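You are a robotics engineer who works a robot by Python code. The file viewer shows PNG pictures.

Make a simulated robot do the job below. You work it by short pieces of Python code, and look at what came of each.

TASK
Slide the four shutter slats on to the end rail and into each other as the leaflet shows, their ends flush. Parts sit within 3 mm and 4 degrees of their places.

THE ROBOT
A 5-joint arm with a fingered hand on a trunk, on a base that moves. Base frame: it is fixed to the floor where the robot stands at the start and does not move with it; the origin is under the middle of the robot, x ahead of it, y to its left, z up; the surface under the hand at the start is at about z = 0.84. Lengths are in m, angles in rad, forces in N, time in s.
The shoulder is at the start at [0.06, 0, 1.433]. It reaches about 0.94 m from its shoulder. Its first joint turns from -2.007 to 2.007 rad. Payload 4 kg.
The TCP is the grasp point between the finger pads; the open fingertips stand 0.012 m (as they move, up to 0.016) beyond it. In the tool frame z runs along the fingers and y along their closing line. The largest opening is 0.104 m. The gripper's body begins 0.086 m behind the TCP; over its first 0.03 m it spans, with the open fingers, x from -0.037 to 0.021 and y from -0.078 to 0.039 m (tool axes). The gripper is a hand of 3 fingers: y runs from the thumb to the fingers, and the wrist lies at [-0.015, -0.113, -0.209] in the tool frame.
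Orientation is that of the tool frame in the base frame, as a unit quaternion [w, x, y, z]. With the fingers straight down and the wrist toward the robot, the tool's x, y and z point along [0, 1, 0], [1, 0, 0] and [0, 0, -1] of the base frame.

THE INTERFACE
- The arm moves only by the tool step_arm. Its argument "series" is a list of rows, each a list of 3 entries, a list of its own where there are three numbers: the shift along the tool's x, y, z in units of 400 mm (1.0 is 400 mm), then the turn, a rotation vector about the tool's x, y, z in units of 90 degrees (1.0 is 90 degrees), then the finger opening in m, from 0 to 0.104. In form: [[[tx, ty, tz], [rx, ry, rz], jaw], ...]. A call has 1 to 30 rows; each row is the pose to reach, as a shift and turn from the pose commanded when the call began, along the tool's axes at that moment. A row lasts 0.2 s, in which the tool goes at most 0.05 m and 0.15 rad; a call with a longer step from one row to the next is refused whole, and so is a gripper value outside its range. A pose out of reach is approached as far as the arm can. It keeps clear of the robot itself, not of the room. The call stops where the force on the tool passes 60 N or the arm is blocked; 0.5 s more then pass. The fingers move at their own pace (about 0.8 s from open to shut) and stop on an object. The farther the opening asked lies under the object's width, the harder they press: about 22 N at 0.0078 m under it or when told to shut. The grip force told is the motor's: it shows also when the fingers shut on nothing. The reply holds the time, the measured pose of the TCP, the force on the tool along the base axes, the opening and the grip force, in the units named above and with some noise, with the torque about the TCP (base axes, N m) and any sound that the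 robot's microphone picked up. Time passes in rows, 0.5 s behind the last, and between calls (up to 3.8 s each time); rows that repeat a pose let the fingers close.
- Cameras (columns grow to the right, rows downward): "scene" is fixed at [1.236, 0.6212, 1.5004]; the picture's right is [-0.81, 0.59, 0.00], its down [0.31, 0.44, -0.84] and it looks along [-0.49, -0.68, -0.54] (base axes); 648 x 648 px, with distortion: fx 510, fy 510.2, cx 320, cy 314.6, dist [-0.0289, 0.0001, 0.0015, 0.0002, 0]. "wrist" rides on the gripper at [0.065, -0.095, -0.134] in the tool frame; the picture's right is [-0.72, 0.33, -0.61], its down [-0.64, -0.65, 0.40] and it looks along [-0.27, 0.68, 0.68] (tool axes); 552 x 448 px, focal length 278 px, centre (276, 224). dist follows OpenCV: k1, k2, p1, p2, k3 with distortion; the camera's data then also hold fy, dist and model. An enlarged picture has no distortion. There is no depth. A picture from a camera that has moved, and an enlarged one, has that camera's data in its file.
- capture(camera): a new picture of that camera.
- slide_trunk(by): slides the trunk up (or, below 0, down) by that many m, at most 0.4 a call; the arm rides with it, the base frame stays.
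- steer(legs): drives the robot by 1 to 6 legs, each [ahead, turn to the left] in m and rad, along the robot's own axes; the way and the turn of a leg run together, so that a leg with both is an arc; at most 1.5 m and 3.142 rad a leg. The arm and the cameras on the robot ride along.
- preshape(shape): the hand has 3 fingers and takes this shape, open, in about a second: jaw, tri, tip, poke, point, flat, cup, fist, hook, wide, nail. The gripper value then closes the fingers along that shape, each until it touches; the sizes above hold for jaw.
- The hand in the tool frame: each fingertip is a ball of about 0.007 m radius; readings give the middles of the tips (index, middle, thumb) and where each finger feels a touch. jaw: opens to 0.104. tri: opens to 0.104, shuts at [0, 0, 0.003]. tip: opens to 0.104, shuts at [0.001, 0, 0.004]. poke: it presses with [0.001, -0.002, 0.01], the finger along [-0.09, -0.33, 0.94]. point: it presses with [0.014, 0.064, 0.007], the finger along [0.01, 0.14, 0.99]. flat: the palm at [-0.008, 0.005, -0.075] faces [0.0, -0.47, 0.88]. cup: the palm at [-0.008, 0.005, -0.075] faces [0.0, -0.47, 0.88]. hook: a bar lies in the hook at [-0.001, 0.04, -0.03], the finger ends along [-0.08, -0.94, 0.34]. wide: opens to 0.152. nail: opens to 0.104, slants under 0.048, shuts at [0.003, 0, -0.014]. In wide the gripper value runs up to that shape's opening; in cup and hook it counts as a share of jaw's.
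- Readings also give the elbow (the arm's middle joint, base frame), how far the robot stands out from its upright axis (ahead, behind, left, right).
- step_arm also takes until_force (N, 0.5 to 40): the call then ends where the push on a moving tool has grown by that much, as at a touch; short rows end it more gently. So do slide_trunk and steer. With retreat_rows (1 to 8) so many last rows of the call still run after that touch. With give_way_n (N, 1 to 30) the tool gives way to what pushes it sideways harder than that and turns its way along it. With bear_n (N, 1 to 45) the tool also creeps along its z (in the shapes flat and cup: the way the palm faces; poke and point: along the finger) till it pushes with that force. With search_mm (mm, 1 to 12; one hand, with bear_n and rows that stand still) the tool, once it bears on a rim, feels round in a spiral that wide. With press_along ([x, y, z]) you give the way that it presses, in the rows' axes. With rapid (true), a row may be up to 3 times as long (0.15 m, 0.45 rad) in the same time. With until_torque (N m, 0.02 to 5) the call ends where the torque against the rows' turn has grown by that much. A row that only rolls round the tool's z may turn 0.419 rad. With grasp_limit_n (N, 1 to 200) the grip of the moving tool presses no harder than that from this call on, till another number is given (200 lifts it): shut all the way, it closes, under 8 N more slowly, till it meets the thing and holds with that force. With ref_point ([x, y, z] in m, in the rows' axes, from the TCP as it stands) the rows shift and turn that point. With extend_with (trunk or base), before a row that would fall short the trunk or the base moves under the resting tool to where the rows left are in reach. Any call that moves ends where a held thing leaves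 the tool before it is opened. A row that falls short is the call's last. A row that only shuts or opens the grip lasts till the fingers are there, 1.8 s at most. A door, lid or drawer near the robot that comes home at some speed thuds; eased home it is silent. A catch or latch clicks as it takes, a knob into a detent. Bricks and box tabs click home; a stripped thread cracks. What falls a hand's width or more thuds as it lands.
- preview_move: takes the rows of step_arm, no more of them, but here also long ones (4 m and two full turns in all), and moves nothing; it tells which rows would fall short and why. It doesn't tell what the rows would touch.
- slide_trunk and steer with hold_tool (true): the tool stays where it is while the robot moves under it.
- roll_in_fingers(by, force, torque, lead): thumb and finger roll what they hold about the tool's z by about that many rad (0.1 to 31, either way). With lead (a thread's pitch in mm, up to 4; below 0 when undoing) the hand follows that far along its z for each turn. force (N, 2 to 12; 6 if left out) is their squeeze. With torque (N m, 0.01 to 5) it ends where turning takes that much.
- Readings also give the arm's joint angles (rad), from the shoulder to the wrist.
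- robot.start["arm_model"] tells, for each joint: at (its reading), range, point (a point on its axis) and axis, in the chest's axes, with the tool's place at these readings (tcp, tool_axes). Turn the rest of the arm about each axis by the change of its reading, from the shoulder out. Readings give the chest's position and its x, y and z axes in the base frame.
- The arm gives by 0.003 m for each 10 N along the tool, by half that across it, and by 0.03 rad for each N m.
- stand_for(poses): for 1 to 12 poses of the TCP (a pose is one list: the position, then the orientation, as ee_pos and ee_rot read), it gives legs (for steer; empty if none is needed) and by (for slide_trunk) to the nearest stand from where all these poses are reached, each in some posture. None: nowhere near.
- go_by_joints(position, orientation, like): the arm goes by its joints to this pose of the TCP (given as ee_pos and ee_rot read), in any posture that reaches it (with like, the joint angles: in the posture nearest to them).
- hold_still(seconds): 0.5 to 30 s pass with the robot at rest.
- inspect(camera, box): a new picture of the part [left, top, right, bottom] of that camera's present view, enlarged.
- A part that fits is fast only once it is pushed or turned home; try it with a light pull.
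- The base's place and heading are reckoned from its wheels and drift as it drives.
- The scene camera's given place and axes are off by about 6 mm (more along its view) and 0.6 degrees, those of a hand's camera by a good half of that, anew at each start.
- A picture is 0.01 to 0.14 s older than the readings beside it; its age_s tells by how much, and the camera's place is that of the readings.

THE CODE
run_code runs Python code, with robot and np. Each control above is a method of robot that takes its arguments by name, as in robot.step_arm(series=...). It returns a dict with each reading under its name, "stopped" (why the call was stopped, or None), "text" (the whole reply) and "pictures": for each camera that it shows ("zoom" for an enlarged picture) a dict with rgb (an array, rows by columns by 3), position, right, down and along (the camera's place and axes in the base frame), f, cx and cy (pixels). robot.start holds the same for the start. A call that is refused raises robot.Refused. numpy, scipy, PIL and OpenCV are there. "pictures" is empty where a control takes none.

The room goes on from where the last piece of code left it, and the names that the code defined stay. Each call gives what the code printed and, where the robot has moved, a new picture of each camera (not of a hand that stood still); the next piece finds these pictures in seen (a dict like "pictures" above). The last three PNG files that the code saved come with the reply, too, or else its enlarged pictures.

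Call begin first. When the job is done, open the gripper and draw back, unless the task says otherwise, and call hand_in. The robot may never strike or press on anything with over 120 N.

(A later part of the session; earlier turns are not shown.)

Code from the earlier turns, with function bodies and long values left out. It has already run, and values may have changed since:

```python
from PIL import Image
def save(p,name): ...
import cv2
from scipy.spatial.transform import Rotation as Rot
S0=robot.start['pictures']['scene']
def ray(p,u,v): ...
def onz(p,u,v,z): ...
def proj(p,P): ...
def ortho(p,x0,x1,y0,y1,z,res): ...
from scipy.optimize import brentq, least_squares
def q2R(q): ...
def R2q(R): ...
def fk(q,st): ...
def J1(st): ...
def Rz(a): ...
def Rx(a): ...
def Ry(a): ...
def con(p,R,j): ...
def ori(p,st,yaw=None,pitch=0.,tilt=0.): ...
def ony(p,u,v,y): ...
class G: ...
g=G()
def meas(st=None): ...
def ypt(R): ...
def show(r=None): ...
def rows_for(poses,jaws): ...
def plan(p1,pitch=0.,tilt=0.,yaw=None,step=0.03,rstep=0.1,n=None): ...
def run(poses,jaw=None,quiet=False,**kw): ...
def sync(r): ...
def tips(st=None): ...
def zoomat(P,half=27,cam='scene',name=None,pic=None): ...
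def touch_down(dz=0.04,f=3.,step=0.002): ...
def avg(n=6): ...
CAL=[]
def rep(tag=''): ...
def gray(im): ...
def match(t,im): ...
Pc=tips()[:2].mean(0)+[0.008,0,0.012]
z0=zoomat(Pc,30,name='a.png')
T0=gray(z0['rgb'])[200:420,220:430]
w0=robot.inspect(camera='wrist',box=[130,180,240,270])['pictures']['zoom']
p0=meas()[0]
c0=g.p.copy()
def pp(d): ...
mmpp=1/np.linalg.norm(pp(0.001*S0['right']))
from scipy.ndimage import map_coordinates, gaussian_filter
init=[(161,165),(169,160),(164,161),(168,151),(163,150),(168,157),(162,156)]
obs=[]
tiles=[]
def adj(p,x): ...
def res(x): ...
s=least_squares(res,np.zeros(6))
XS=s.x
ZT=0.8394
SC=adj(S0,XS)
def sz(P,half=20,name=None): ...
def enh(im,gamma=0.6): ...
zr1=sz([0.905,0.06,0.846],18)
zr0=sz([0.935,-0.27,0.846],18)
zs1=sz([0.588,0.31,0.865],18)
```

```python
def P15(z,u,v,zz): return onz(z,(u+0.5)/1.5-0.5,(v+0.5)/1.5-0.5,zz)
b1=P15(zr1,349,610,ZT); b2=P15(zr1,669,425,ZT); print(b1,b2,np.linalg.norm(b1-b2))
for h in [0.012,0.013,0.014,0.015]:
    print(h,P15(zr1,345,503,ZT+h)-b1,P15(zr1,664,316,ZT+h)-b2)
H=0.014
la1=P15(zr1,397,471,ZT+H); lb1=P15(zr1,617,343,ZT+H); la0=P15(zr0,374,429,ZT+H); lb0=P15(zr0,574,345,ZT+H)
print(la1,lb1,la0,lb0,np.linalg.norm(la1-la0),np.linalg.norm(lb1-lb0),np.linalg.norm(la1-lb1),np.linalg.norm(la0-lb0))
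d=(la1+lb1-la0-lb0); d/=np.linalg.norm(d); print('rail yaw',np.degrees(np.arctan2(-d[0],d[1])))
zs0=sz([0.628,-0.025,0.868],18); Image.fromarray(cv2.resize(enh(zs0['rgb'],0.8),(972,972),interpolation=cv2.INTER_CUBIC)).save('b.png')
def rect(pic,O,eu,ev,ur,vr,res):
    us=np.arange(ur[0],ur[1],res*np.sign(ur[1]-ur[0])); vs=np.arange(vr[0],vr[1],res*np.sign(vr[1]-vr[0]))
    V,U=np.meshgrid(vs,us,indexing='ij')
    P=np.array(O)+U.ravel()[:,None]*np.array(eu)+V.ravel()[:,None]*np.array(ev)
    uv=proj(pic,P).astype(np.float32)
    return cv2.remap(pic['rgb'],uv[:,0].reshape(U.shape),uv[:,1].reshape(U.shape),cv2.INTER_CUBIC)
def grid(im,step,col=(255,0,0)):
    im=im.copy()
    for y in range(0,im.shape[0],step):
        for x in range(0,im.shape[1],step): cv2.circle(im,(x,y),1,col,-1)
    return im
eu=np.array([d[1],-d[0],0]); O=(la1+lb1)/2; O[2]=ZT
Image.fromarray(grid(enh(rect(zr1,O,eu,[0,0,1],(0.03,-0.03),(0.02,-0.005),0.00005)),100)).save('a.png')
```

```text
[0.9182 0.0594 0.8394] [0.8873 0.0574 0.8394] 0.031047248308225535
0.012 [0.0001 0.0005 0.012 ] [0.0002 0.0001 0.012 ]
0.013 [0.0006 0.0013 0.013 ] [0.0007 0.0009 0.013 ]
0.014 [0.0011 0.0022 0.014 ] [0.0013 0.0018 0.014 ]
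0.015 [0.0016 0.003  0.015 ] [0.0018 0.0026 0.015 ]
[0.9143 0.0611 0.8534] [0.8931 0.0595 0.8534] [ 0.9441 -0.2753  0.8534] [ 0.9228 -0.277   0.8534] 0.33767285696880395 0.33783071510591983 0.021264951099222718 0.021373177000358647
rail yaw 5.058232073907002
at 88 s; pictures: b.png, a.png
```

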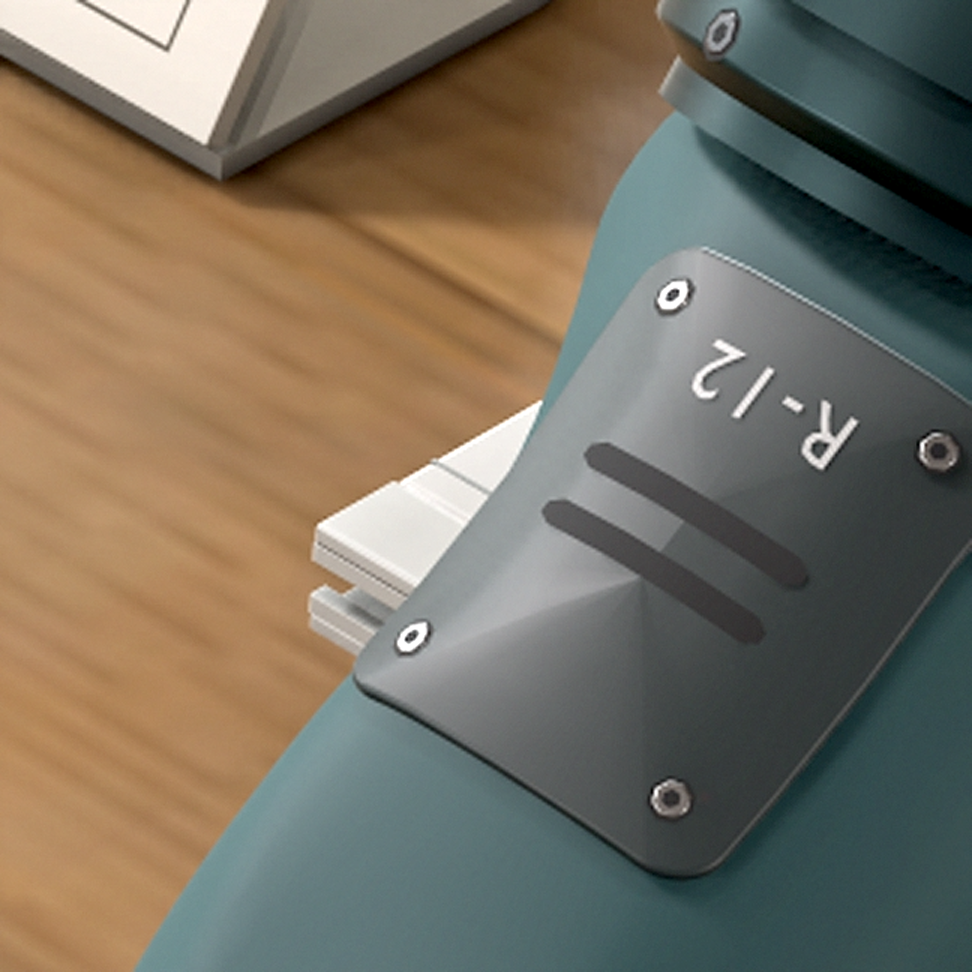

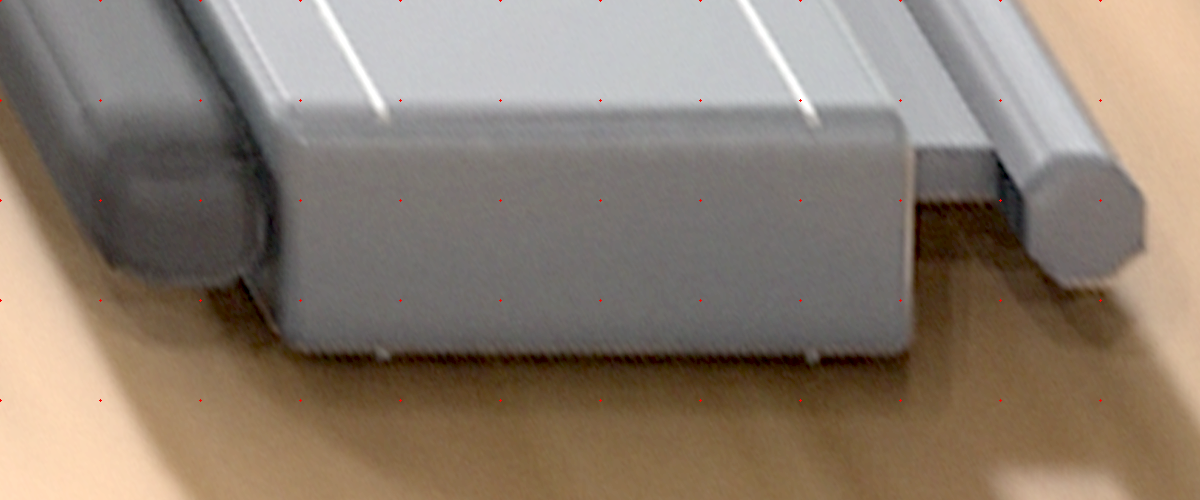

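```python
H=0.0118
la1=P15(zr1,397,471,ZT+H); lb1=P15(zr1,617,343,ZT+H); la0=P15(zr0,374,429,ZT+H); lb0=P15(zr0,574,345,ZT+H)
L=np.linalg.norm(la1-la0); print(L,(la1+lb1)/2,(la0+lb0)/2,np.linalg.norm(la1-lb1))
for zt in [0.864,0.868,0.872,0.876]:
    a1=P15(zs1,476,461,zt); b1=P15(zs1,624,323,zt); a0=P15(zs0,431,461,zt)
    print(zt,a1,np.linalg.norm(a1-a0),np.linalg.norm(a1-b1),np.degrees(np.arctan2(-(a1-a0)[0],(a1-a0)[1])))
zt=0.8705
a1=P15(zs1,476,461,zt); b1=P15(zs1,624,323,zt); a0=P15(zs0,431,461,zt)
d=(a1-a0)/np.linalg.norm(a1-a0); eu=np.array([d[1],-d[0],0]); O=(a1+b1)/2; O[2]=zt-H
zs1b=sz([0.598,0.312,0.865],27)
Image.fromarray(grid(enh(rect(zs1b,O,eu,[0,0,1],(0.03,-0.03),(0.02,-0.005),0.00005),1.3),100)).save('a.png')
```

```text
0.3388193348609557 [0.9026 0.0584 0.8512] [ 0.9325 -0.2791  0.8512] 0.02133715055443446
0.864 [0.5846 0.3073 0.864 ] 0.3454061860499767 0.021884421698057613 6.612004919348918
0.868 [0.5887 0.3092 0.868 ] 0.343238480626196 0.021747079109745368 6.6120049193489
0.872 [0.5927 0.3112 0.872 ] 0.3410707752024152 0.021609736521433227 6.612004919348902
0.876 [0.5968 0.3131 0.876 ] 0.3389030697786345 0.02147239393312086 6.6120049193489026
at 88 s; pictures: a.png
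```

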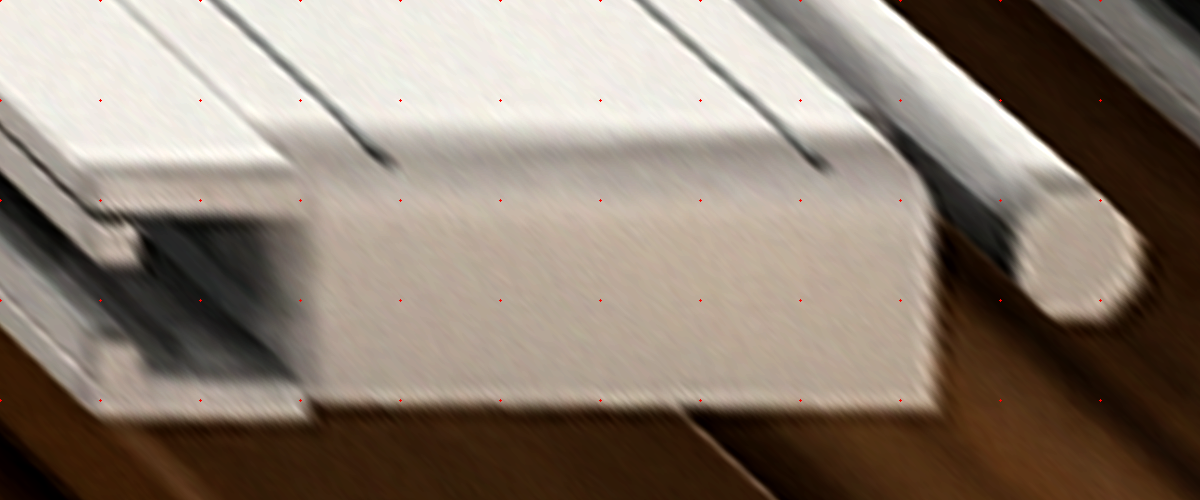

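```python
run(plan([0.70,0.33,0.95]))
r=robot.slide_trunk(by=0.10); sync(r); show()
def axes(yaw): return np.array([np.cos(yaw),np.sin(yaw),0]),np.array([-np.sin(yaw),np.cos(yaw),0])
def top(P,yaw,hu=0.035,hv=0.035,res=0.0001,half=None,pic=None):
    # image: up = +u (away from robot), left = +v
    eu,ev=axes(yaw); P=np.array(P,float)
    if pic is None:
        if half is None:
            C=np.array([P+a*hu*eu+b*hv*ev for a in(-1,1) for b in(-1,1)]); uv=proj(SC,C)-proj(SC,P); half=int(np.abs(uv).max()+2)
        pic=sz(P,half)
    return rect(pic,P,ev,eu,(hv,-hv),(hu,-hu),res)
ZR=0.8755
yaw=np.radians(6.6); eu,ev=axes(yaw)
C1=np.array([0.586,0.3119,ZR])-0.1694*ev
im=top(C1-0.103*eu,yaw,0.15,0.19,0.0003); print(im.shape)
Image.fromarray(grid(im,100)).save('a.png')
```

```text
t 89.9 p [0.7024 0.3296 0.9494] ypt [20.52 -0.09  0.07] F [0.0, 0.2, -0.2] T [-0.05, 0.03, 0.03] gap 0.0501 gf 0.0 stop None
t 91.7 p [0.7015 0.3316 1.0494] ypt [20.94 -0.13 -0.19] F [-0.3, -0.9, 0.6] T [0.0, 0.0, 0.01] gap 0.0501 gf 0.1 stop None
(1000, 1267, 3)
at 92 s; pictures: scene, wrist, a.png
```

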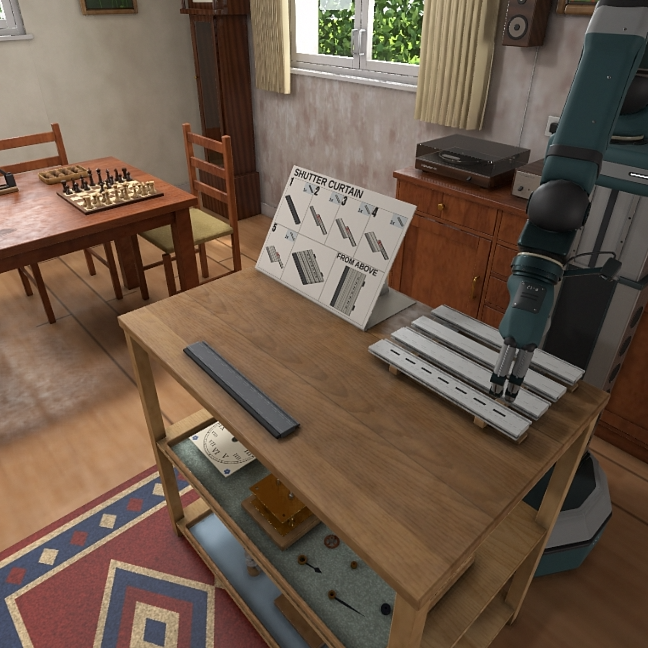

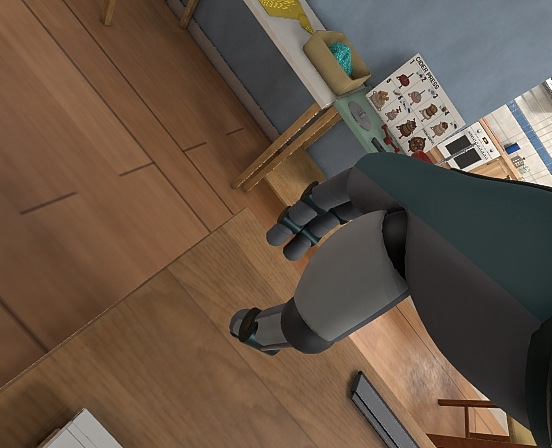

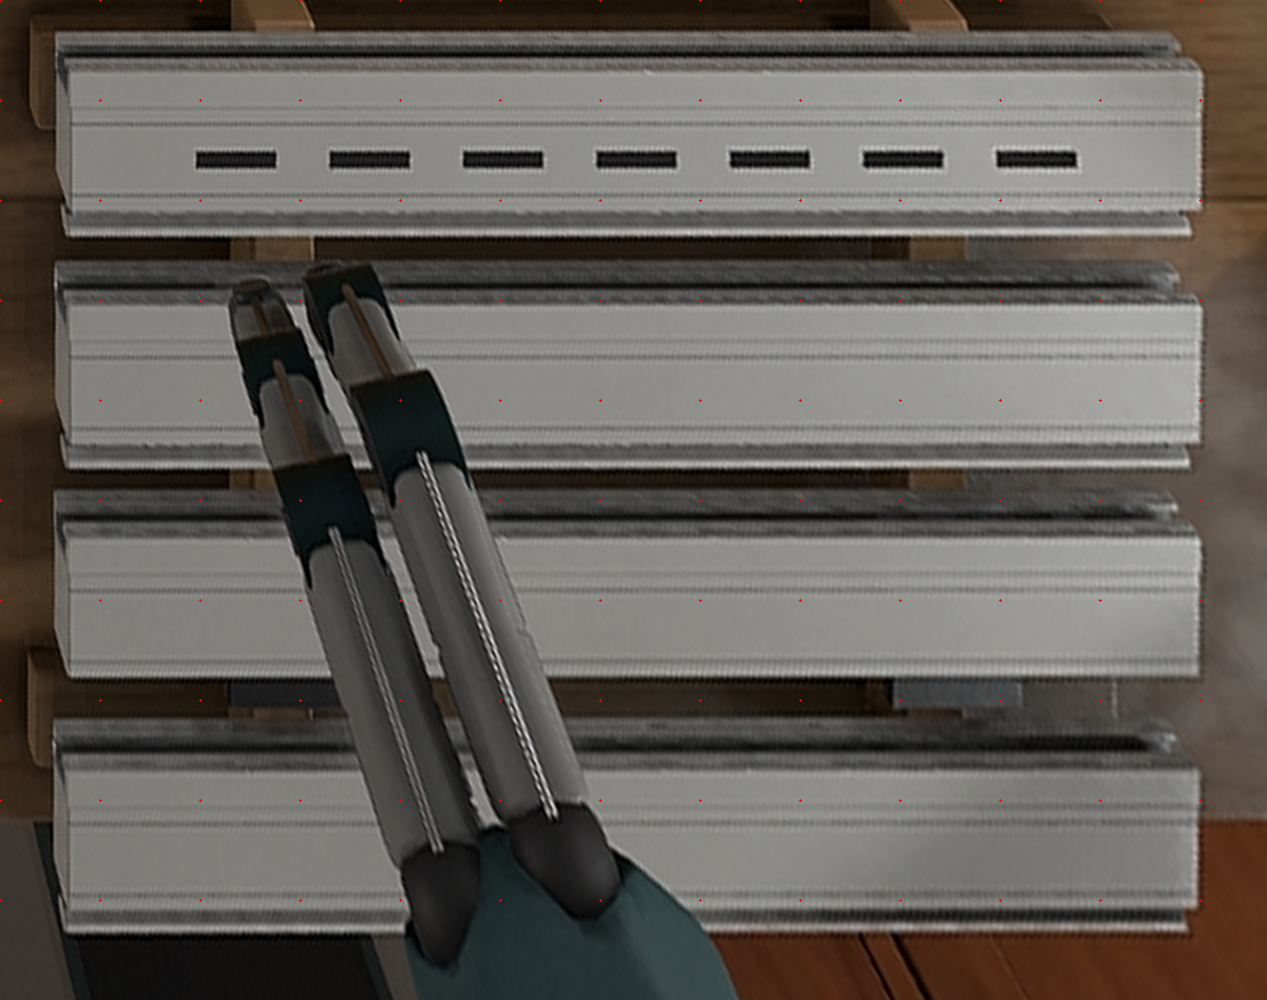

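```python
YR=np.radians(6.62); euR,evR=axes(YR)
C4=C1-0.2106*euR
def foot(C,yaw):
    # TCP point on the line through C (direction ev) where the untilted hand has this yaw
    eu,ev=axes(yaw); j=J1(g.st); return 0.0151-np.dot(C-j,ev)
print('foot v',foot(C4,YR))
P4=C4+0.010*evR
ps=plan([P4[0],P4[1],0.96]); print(robot.preview_move(series=rows_for(ps,[0.02]*len(ps)))['text'])
run(ps,jaw=0.016); rep()
run(plan([P4[0],P4[1],0.90])); rep()
```

```text
foot v 0.01529585937677061
would fall short: row 12, 13 (row 12: joint 3 at its end (1 is at the shoulder); short by 0.007 m and 0.0 rad; the last pose is in reach with the trunk moved by 0.05 m; with extend_with the robot looks for a place from which the rows are in reach)
fingertips at the last pose, as now bent (base frame): [[0.427, 0.136, 0.957], [0.428, 0.119, 0.958], [0.363, 0.124, 0.958]]
time_s: 94.7
ee_pos: [0.4241, 0.146, 0.9687]
ee_rot: [0.001, 0.654, 0.756, -0.002]
force: [-0.6, 0.4, 0.8]
wrist_torque: [-0.01, 0.0, 0.01]
finger_gap: 0.0171
grasp_force: 0.0
shape: jaw
fingertips: [[0.0058, 0.0152, 0.0036], [-0.0111, 0.0151, 0.0032], [-0.0002, -0.0162, 0.0028]]
joint angles: [-0.045, 0.948, 0.0, 2.519, 0.0, -0.955, -0.002]
elbow: [0.4071, 0.1308, 1.5188]
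out of reach, approached as far as the arm can: row 12 (row 12: joint 3 at its end (1 is at the shoulder); short by 0.007 m and 0.0 rad)
joints allow a turn about the tool's z of: [0.0, 0.0]
trunk travel left (down, up): [-0.865, 0.125]
robot x, y, heading: [0.0528, 0.0791, 0.1]
stands out: [0.432, 0.289, 0.326, 0.326]
chest position: [0.0355, 0.0793, 1.3541]
chest axes: [[0.9953, 0.096, 0.0128], [-0.096, 0.9954, -0.0005], [-0.0128, -0.0007, 0.9999]]
t 94.7 p [0.4241 0.146  0.9687] ypt [ 8.27  0.1  -0.24] F [-0.6, 0.4, 0.8] T [-0.01, 0.0, 0.01] gap 0.0171 gf 0.0 stop None
 cmd [0.4241 0.146  0.9687] err(mm) [0. 0. 0.] dypt [0. 0. 0.] q [-0.045, 0.948, 0.0, 2.519, 0.0, -0.955, -0.002]
t 96.3 p [0.3959 0.1308 0.8997] ypt [ 5.59 -0.08 -0.08] F [-0.1, 0.2, 0.3] T [-0.01, -0.02, -0.03] gap 0.0171 gf 0.1 stop None
 cmd [0.3951 0.1293 0.9   ] err(mm) [ 0.8  1.5 -0.3] dypt [ 0.   -0.08 -0.08] q [0.0, 1.234, 0.0, 2.435, 0.0, -1.159, -0.002]
at 96 s; pictures: scene, wrist
```

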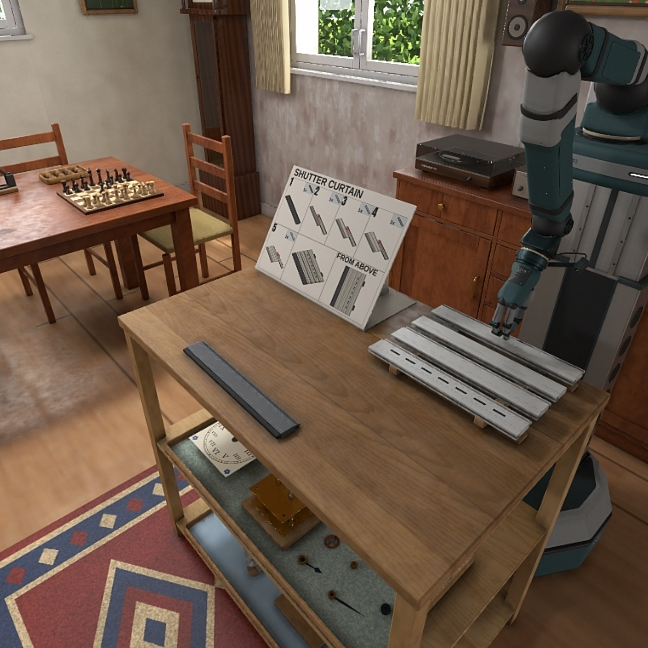

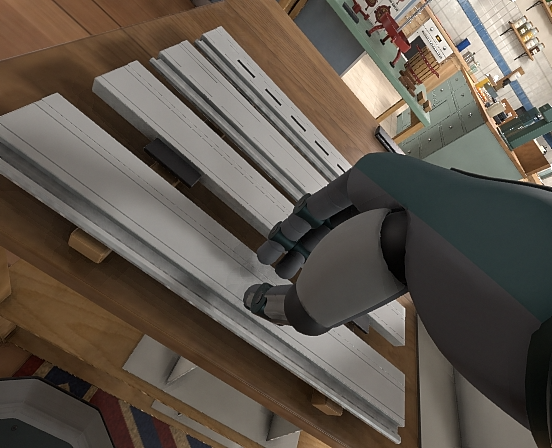

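```python
P4=C4+0.015*evR
run(plan(np.r_[(P4+0.005*euR)[:2],0.898]),quiet=True)
r=touch_down(0.018,2.,0.0007); print(r.get('touch'),r['fingertips'])
run(plan(np.r_[(P4-0.001*euR)[:2],0.90])); rep()
run(plan(g.p,n=3),jaw=0.066); print(g.st['fingertips'])
z=sz(P4+[0,0,0.01],30,'a.png')
```

```text
t 100.7 p [0.4005 0.1344 0.8884] ypt [ 6.49 -0.16 -0.01] F [0.0, 0.4, -0.6] T [0.02, -0.01, 0.03] gap 0.0171 gf 0.1 stop stopped in row 16: the force on the tool changed by as much as was asked; the commanded pose now lies on the row's line, as far along as the tool got
None [[0.0058, 0.0152, 0.0036], [-0.0111, 0.0151, 0.0032], [-0.0002, -0.0162, 0.0028]]
t 101.5 p [0.3924 0.1346 0.9002] ypt [ 6.49 -0.16 -0.01] F [-0.9, -0.4, -0.5] T [-0.01, 0.03, -0.01] gap 0.0171 gf 0.0 stop None
 cmd [0.3936 0.1341 0.9   ] err(mm) [-1.2  0.5  0.2] dypt [-0.15 -0.16 -0.01] q [-0.017, 1.239, 0.0, 2.438, 0.0, -1.171, 0.0]
t 102.9 p [0.3923 0.1346 0.9002] ypt [ 6.49 -0.16 -0.01] F [0.9, 0.7, -0.4] T [0.02, 0.01, 0.0] gap 0.0649 gf 0.0 stop None
[[0.0065, 0.0392, 0.0035], [-0.0112, 0.0407, 0.0048], [-0.0002, -0.0404, 0.0035]]
at 103 s; pictures: scene, wrist, a.png
```

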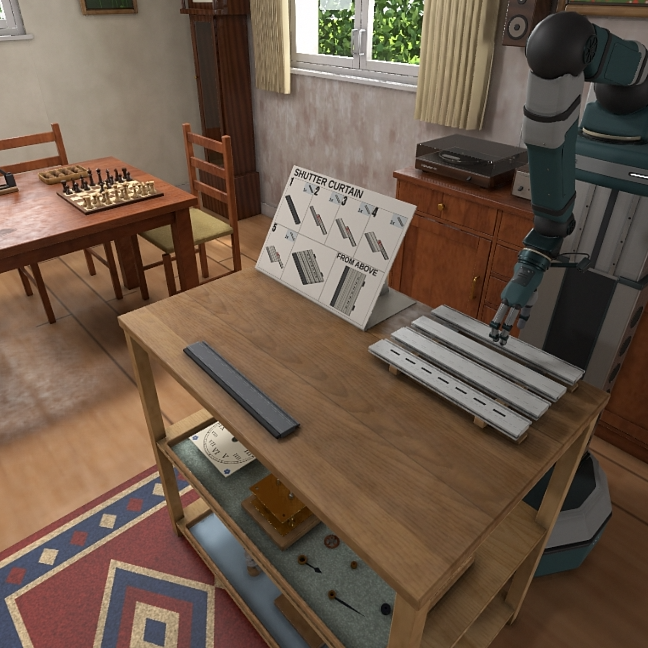

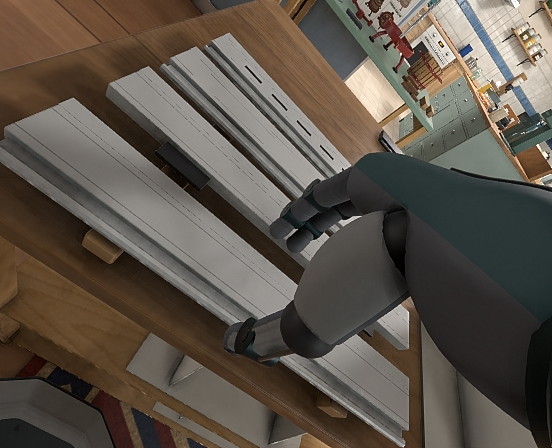

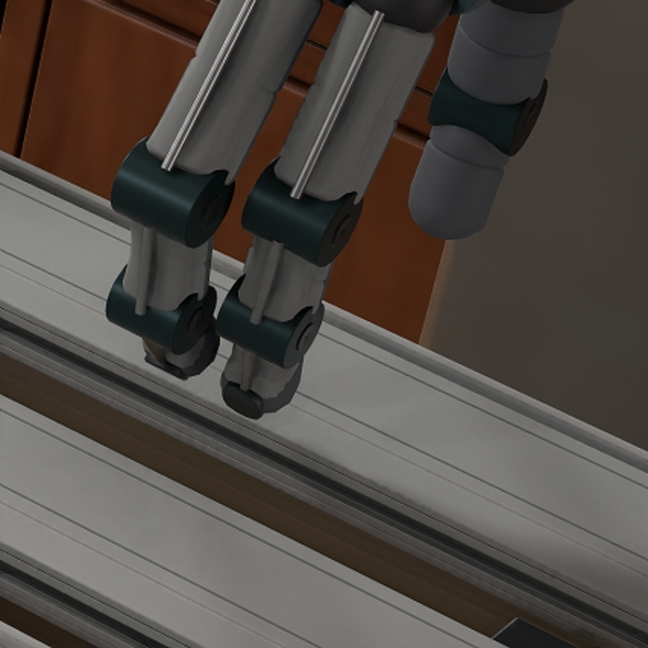

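```python
def go(P,jaw=None,**kw):
    pk={k:kw.pop(k) for k in ['pitch','tilt','yaw','step','n'] if k in kw}
    return run(plan(P,**pk),jaw=jaw,**kw)
Pg=np.r_[(P4+0.0*euR)[:2],0.875]
r=go(Pg,step=0.003,until_force=4); print(r.get('touch')); rep()
z=sz(P4,30,'a.png')
if not r['stopped']:
    r=run([(g.p,g.R)]*3,jaw=0.03,grasp_limit_n=12); print(r['text'])
    z=sz(P4,30,'b.png')
```

```text
t 105.1 p [0.3941 0.1354 0.8747] ypt [ 6.49 -0.09  0.08] F [-1.1, 0.8, 1.0] T [-0.03, -0.02, 0.03] gap 0.0648 gf 0.0 stop None
[None, [-0.0117, 0.0538, -0.0012], None]
 cmd [0.3945 0.1342 0.875 ] err(mm) [-0.4  1.2 -0.3] dypt [-0.13 -0.09  0.08] q [-0.021, 1.321, 0.0, 2.368, 0.0, -1.183, 0.002]
t 106.3 p [0.3941 0.1359 0.8745] ypt [ 6.49 -0.09  0.08] F [-0.5, 1.1, 1.1] T [-0.03, 0.02, -0.02] gap 0.0482 gf 12.7 stop None
time_s: 106.3
ee_pos: [0.3941, 0.1359, 0.8745]
ee_rot: [0.0, 0.666, 0.746, 0.001]
force: [-0.5, 1.1, 1.1]
mean force: [-0.07, -0.11, 0.05]
wrist_torque: [-0.03, 0.02, -0.02]
finger_gap: 0.0482
grasp_force: 12.7
shape: jaw
fingertips: [[0.0061, 0.0309, 0.0045], [-0.011, 0.0307, 0.0028], [0.0004, -0.0326, 0.0034]]
touch: [[0.0061, 0.0261, 0.0039], [-0.0111, 0.0265, 0.003], [0.0003, -0.0281, 0.0036]]
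joint angles: [-0.021, 1.319, 0.0, 2.372, 0.0, -1.183, 0.002]
elbow: [0.4503, 0.1255, 1.3996]
joints allow a turn about the tool's z of: [0.0, 0.0]
trunk travel left (down, up): [-0.866, 0.124]
robot x, y, heading: [0.0528, 0.0792, 0.1]
stands out: [0.449, 0.289, 0.326, 0.326]
chest position: [0.0355, 0.0792, 1.3541]
chest axes: [[0.9953, 0.0959, 0.0128], [-0.0959, 0.9954, -0.0005], [-0.0128, -0.0008, 0.9999]]
at 106 s; pictures: scene, wrist, a.png, b.png
```

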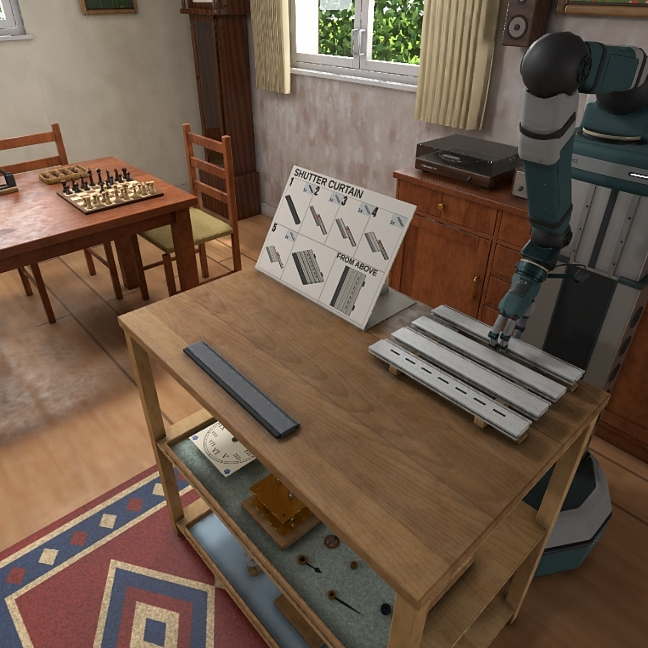

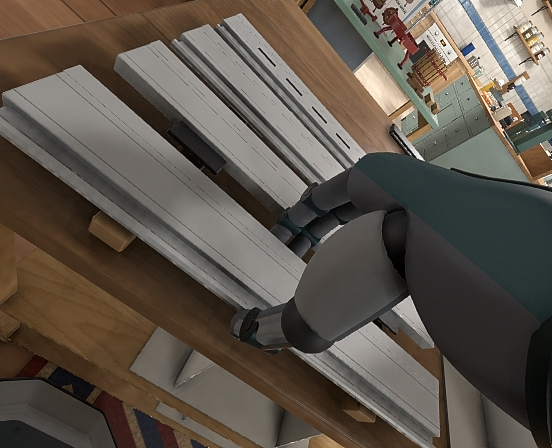

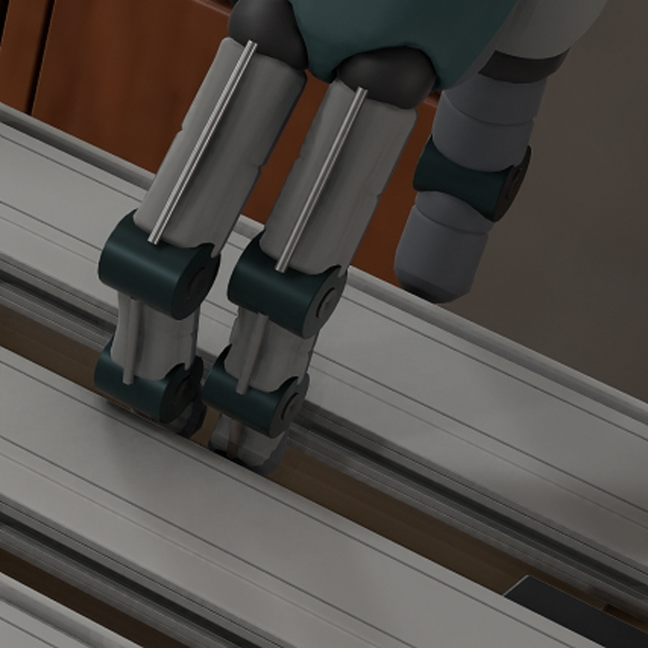

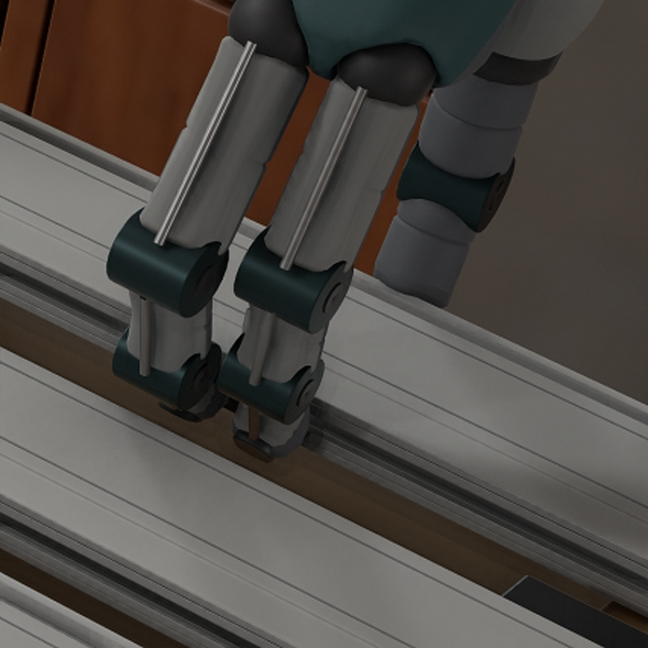

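```python
r=go(g.p+[0,0,0.036],step=0.006); rep(); r=robot.hold_still(seconds=1.5); g.st=r; print(r['force'],r['wrist_torque'],r['finger_gap'],r.get('touch'))
z=sz(P4+[0.03,0,0.02],115,'a.png')
```

```text
t 108.2 p [0.3941 0.1343 0.9111] ypt [ 6.49 -0.09  0.08] F [-0.6, 0.5, -0.6] T [0.03, -0.01, -0.01] gap 0.0308 gf 1.9 stop None
 cmd [0.3945 0.1342 0.911 ] err(mm) [-0.4  0.1  0.1] dypt [-0.13 -0.09  0.08] q [-0.019, 1.197, 0.0, 2.466, 0.0, -1.155, 0.002]
[0.4, 0.6, 0.0] [0.02, 0.02, 0.0] 0.0299 None
at 110 s; pictures: scene, wrist, a.png
```

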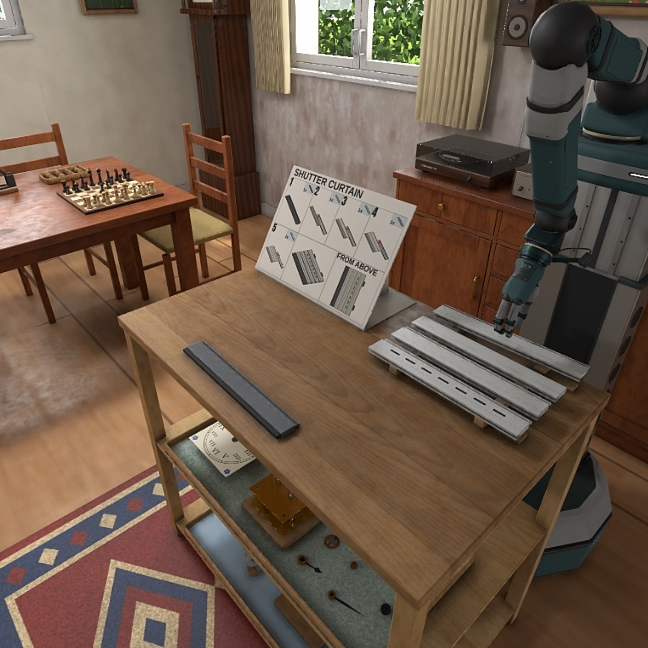

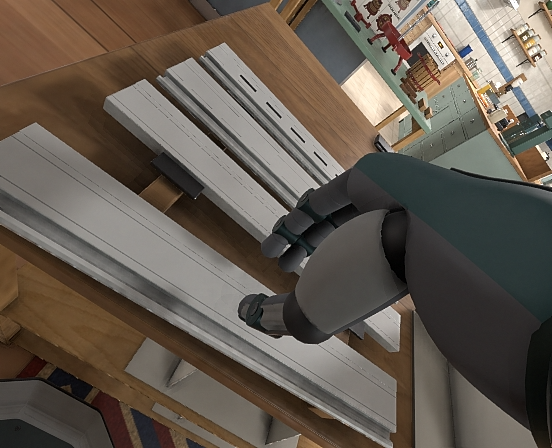

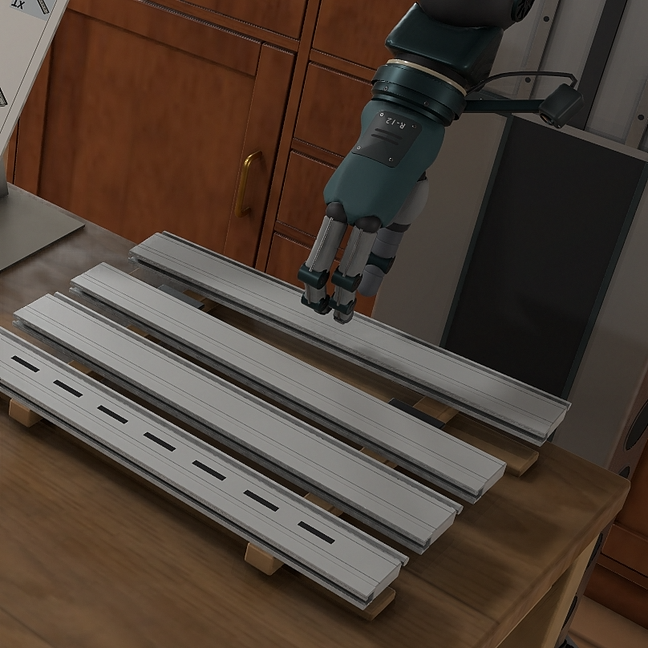

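```python
print(g.st['text'])
im=top(C4+0.02*euR,YR,0.08,0.19,0.0003); Image.fromarray(grid(im,100)).save('a.png')
w=robot.capture(camera='wrist')['pictures']['wrist']
wz=robot.inspect(camera='wrist',box=[0,100,360,392])['pictures']['zoom']; save(wz,'b.png')
z=sz(C4+0.14*evR,35,'c.png')
```

```text
time_s: 109.7
ee_pos: [0.3941, 0.1356, 0.9112]
ee_rot: [-0.001, 0.666, 0.746, 0.001]
force: [0.4, 0.6, 0.0]
mean force: [0.24, -0.14, 0.03]
wrist_torque: [0.02, 0.02, 0.0]
finger_gap: 0.0299
grasp_force: 0.1
shape: jaw
fingertips: [[0.0062, 0.0214, 0.0039], [-0.0108, 0.0223, 0.0047], [-0.0001, -0.0227, 0.0032]]
joint angles: [-0.021, 1.199, 0.0, 2.464, 0.0, -1.157, 0.003]
elbow: [0.4381, 0.125, 1.4438]
trunk travel left (down, up): [-0.866, 0.124]
robot x, y, heading: [0.0528, 0.0792, 0.1]
stands out: [0.44, 0.289, 0.326, 0.326]
chest position: [0.0355, 0.0792, 1.3541]
chest axes: [[0.9953, 0.0959, 0.0128], [-0.0959, 0.9954, -0.0005], [-0.0128, -0.0008, 0.9999]]
at 110 s; pictures: a.png, b.png, c.png
```

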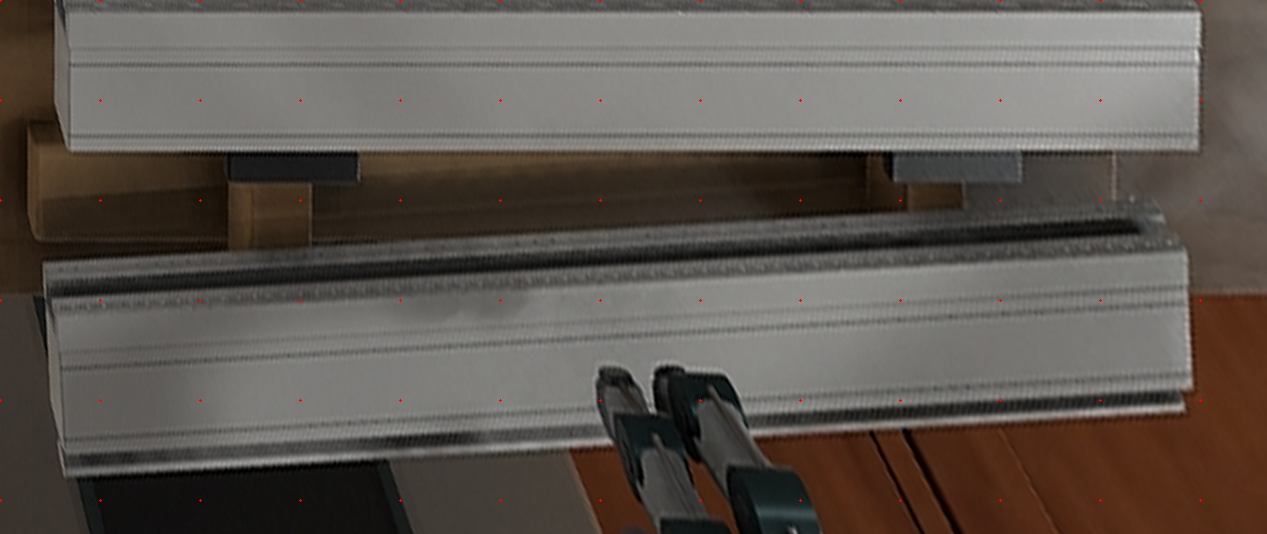

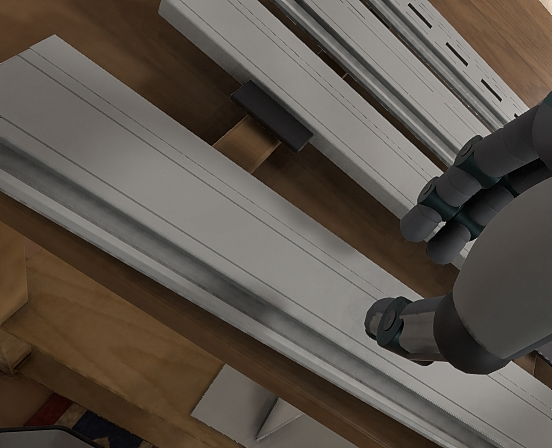

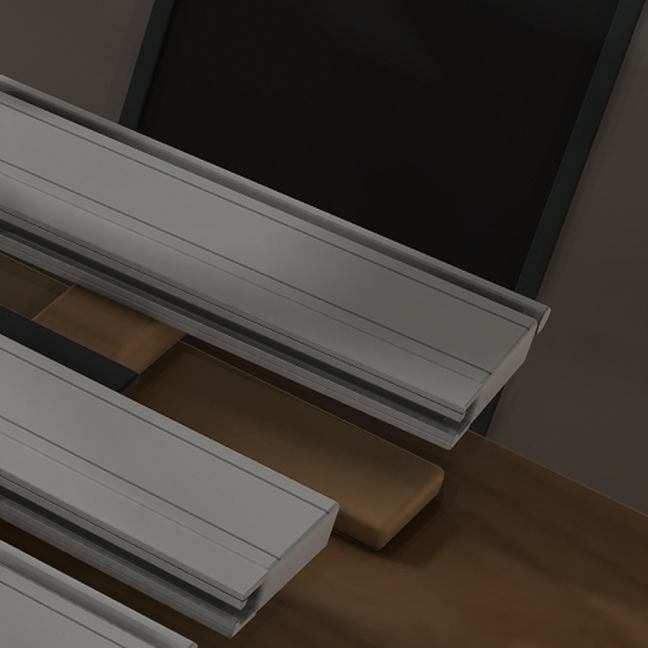

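```python
# slat pose from the rectified view
def imgpt(P,yaw,hu,hv,res,col,row):
    eu,ev=axes(yaw); return np.array(P)+(hu-row*res)*eu+(hv-col*res)*ev
e1=imgpt(C4+0.02*euR,YR,0.08,0.19,0.0003,63,403.5); e0=imgpt(C4+0.02*euR,YR,0.08,0.19,0.0003,1190,337.5)
Cn=(e0+e1)/2; yn=np.arctan2(-(e1-e0)[0],(e1-e0)[1]); print(Cn,np.degrees(yn),np.linalg.norm(e1-e0))
eu,ev=axes(yn); Pg=Cn-0.0005*eu+0.001*ev
go([Pg[0],Pg[1],0.90],jaw=0.070,yaw=yn,n=4); rep()
r=go([Pg[0],Pg[1],0.870],yaw=yn,step=0.003,until_force=4); rep(); print(r.get('touch'))
if not r['stopped']:
    r=run([(g.p,g.R)]*3,jaw=0.03,grasp_limit_n=15); print(r['fingertips'],r.get('touch'))
    z=sz(Cn,30,'a.png')
    a=ypt(g.R)
    r=go(g.p+[0,0,0.005]+0.004*eu,tilt=a[2],step=0.002); r=robot.hold_still(seconds=1.5); g.st=r; print(r['text'])
    z=sz(Cn+[0.03,0,0.0],105,'b.png')
```

```text
[0.385  0.1201 0.8755] 9.971559290680451 0.33867927305933565
t 110.8 p [0.383  0.1219 0.8998] ypt [10.15  0.02 -3.91] F [-0.3, 0.5, 0.1] T [-0.01, 0.0, -0.02] gap 0.0679 gf 0.0 stop None
 cmd [0.3843 0.121  0.9   ] err(mm) [-1.3  0.9 -0.2] dypt [ 0.18  0.02 -0.1 ] q [0.01, 1.25, 0.0, 2.457, 0.0, -1.199, -0.112]
t 113.4 p [0.3842 0.1226 0.8716] ypt [10.15  0.18 -3.89] F [-0.1, -0.3, -0.3] T [-0.01, 0.02, 0.0] gap 0.0679 gf 0.0 stop None
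 cmd [0.3843 0.121  0.87  ] err(mm) [-0.1  1.6  1.6] dypt [ 0.18  0.18 -0.08] q [0.009, 1.346, 0.0, 2.381, 0.0, -1.216, -0.112]
None
t 115.1 p [0.3844 0.1225 0.8715] ypt [10.15  0.02 -3.91] F [0.5, 0.3, -0.3] T [-0.01, -0.01, 0.03] gap 0.0242 gf 5.1 stop None
[[0.0055, 0.0129, 0.0023], [-0.011, 0.0171, 0.0019], [0.0007, -0.0099, 0.0]] [[0.0063, 0.0122, -0.0055], None, None]
t 116.4 p [0.3869 0.1221 0.8751] ypt [10.06  0.18 -3.89] F [-0.3, 0.2, -0.4] T [-0.01, 0.02, 0.01] gap 0.0203 gf 0.3 stop None
time_s: 117.9
ee_pos: [0.3869, 0.1221, 0.8751]
ee_rot: [0.025, 0.642, 0.766, -0.023]
force: [0.3, -1.0, -0.3]
mean force: [0.15, 0.1, -0.84]
wrist_torque: [-0.04, -0.01, 0.0]
finger_gap: 0.0201
grasp_force: 0.4
shape: jaw
fingertips: [[0.0061, 0.0163, 0.0045], [-0.011, 0.0181, 0.0043], [-0.0004, -0.0198, 0.0035]]
touch: [[0.0062, 0.0132, -0.0011], [-0.0108, 0.0127, -0.0018], [0.0009, -0.0241, -0.0387]]
joint angles: [0.009, 1.326, 0.0, 2.386, 0.0, -1.203, -0.112]
elbow: [0.4503, 0.1191, 1.3983]
trunk travel left (down, up): [-0.866, 0.124]
robot x, y, heading: [0.0528, 0.0792, 0.1]
stands out: [0.449, 0.289, 0.326, 0.326]
chest position: [0.0356, 0.0792, 1.3541]
chest axes: [[0.9953, 0.0959, 0.0128], [-0.0959, 0.9954, -0.0005], [-0.0128, -0.0008, 0.9999]]
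at 118 s; pictures: scene, wrist, a.png, b.png
```

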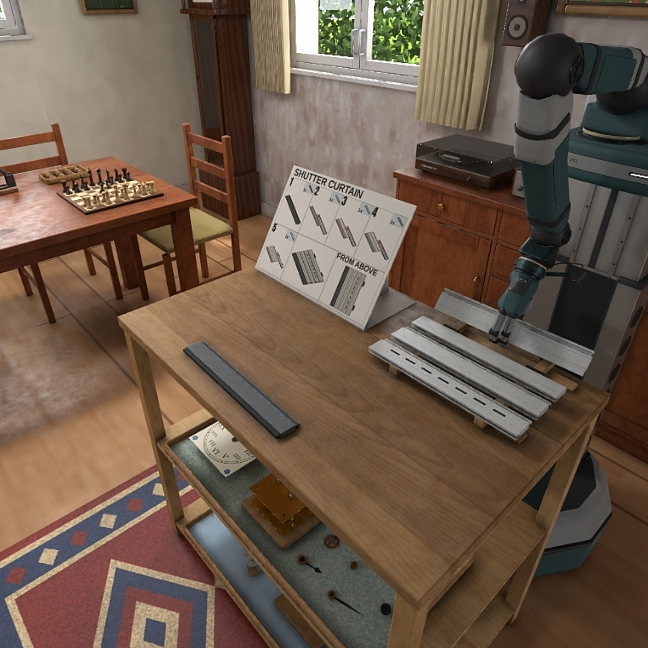

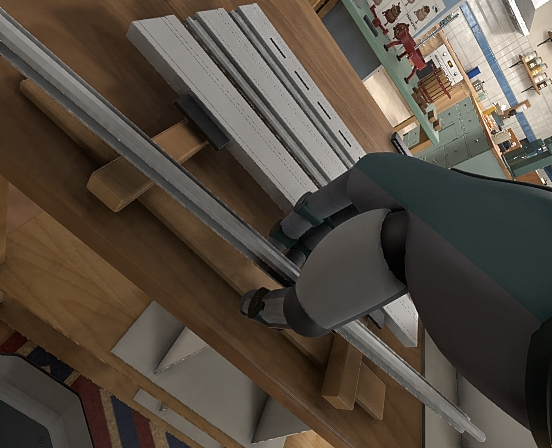

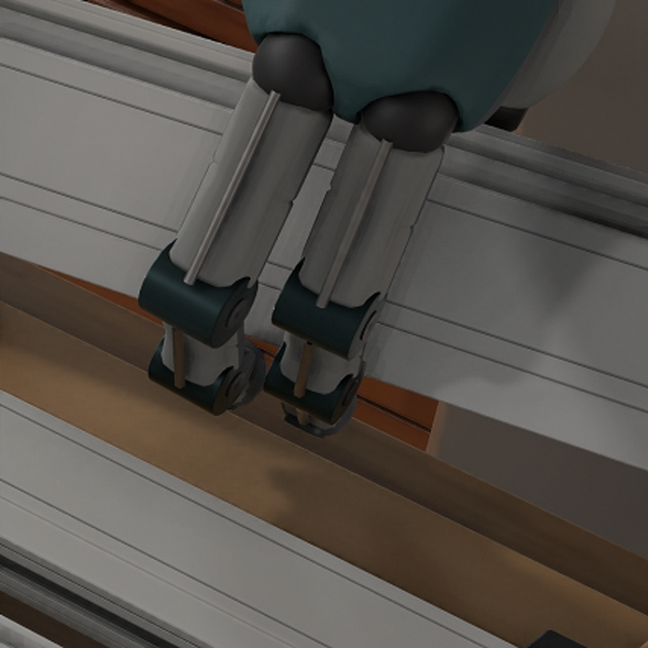

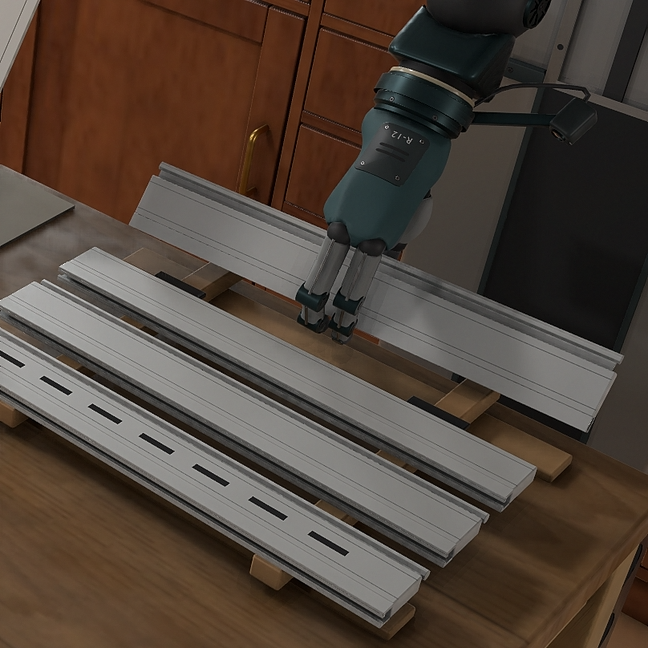

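```python
za=sz(Cn+0.165*ev+[0,0,0.015],30,'a.png'); zb=sz(Cn-0.165*ev+[0,0,0.015],30,'b.png')
wz=robot.inspect(camera='wrist',box=[200,180,380,326])['pictures']['zoom']; Image.fromarray(enh(wz['rgb'])).save('c.png')
p,R=meas(); print(p,p+np.array(g.st['touch'])@R.T)
```

```text
[0.3869 0.1221 0.8751] [[0.3988 0.1306 0.8757]
 [0.4013 0.1138 0.8776]
 [0.3627 0.1214 0.9137]]
at 118 s; pictures: a.png, b.png, c.png
```

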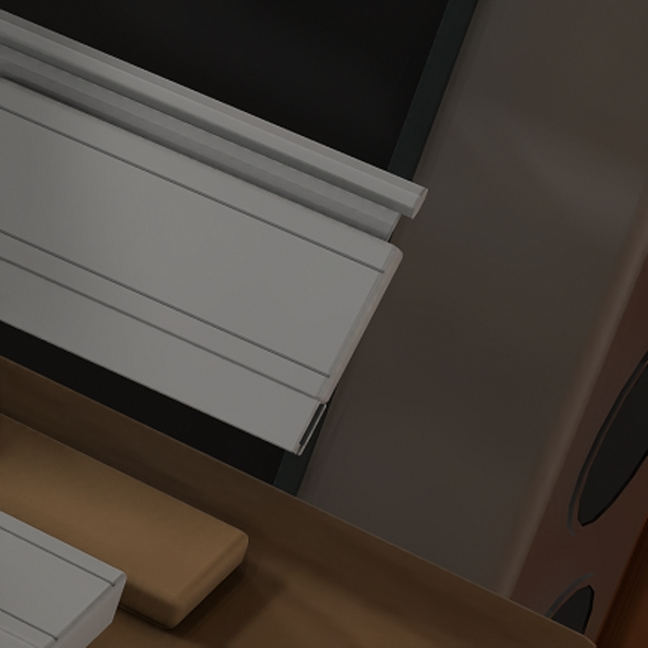

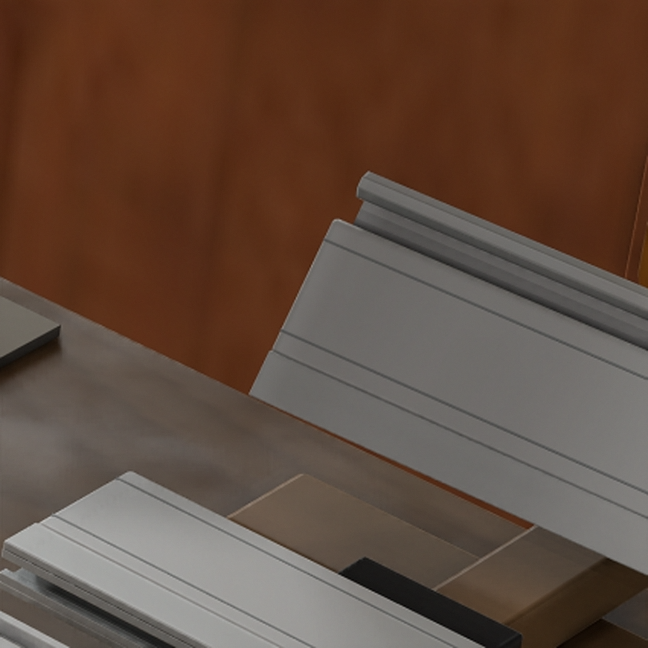

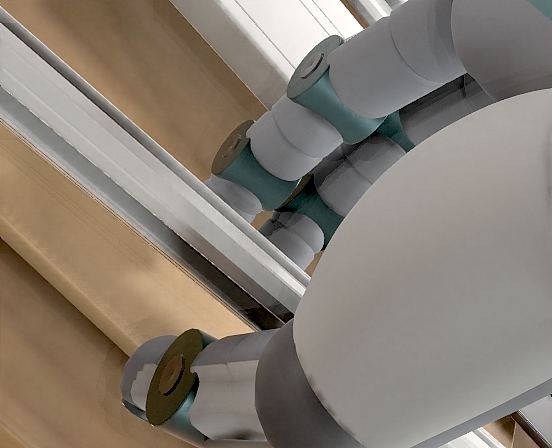

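```python
a=ypt(g.R); p0=g.p.copy()
ps=plan(p0+0.015*euR+[0,0,-0.005],tilt=a[2],n=5)
r=run(ps); print(r['fingertips'],r.get('touch'))
r=go(g.p+[0,0,-0.005],tilt=a[2],n=4); print(r['fingertips'],r.get('touch')); rep()
z=sz(Cn+[0.03,0,0.0],105,'b.png')
```

```text
t 119.3 p [0.402  0.1247 0.8696] ypt [10.05  0.34 -3.88] F [-0.3, 0.3, -1.0] T [-0.01, -0.04, 0.0] gap 0.0202 gf 0.4 stop None
[[0.0061, 0.0163, 0.0045], [-0.011, 0.0181, 0.0043], [-0.0004, -0.0198, 0.0035]] None
time_s: 120.0
ee_pos: [0.4025, 0.124, 0.8716]
ee_rot: [0.025, 0.642, 0.766, -0.023]
force: [-0.8, 0.2, 0.0]
wrist_torque: [0.02, 0.0, 0.02]
finger_gap: 0.0279
grasp_force: 0.1
shape: jaw
fingertips: [[0.0061, 0.0224, 0.0041], [-0.0113, 0.0222, 0.0045], [0.0005, -0.0229, 0.0026]]
joint angles: [0.007, 1.314, 0.0, 2.346, 0.0, -1.15, -0.108]
elbow: [0.4499, 0.1183, 1.4049]
joints allow a turn about the tool's z of: [0.0, 0.0]
trunk travel left (down, up): [-0.866, 0.124]
robot x, y, heading: [0.0528, 0.0792, 0.1]
stands out: [0.448, 0.289, 0.326, 0.326]
chest position: [0.0355, 0.0792, 1.3541]
chest axes: [[0.9953, 0.0959, 0.0128], [-0.0959, 0.9954, -0.0005], [-0.0128, -0.0008, 0.9999]]
stopped in row 2: the held thing left the tool; the commanded pose is now the measured one
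t 120.0 p [0.4025 0.124  0.8716] ypt [10.06  0.18 -3.89] F [-0.8, 0.2, 0.0] T [0.02, 0.0, 0.02] gap 0.0279 gf 0.1 stop stopped in row 2: the held thing left the tool; the commanded pose is now the measured one
[[0.0061, 0.0224, 0.0041], [-0.0113, 0.0222, 0.0045], [0.0005, -0.0229, 0.0026]] None
 cmd [0.4025 0.124  0.8716] err(mm) [0. 0. 0.] dypt [0. 0. 0.] q [0.007, 1.314, 0.0, 2.346, 0.0, -1.15, -0.108]
at 120 s; pictures: scene, wrist, b.png
```

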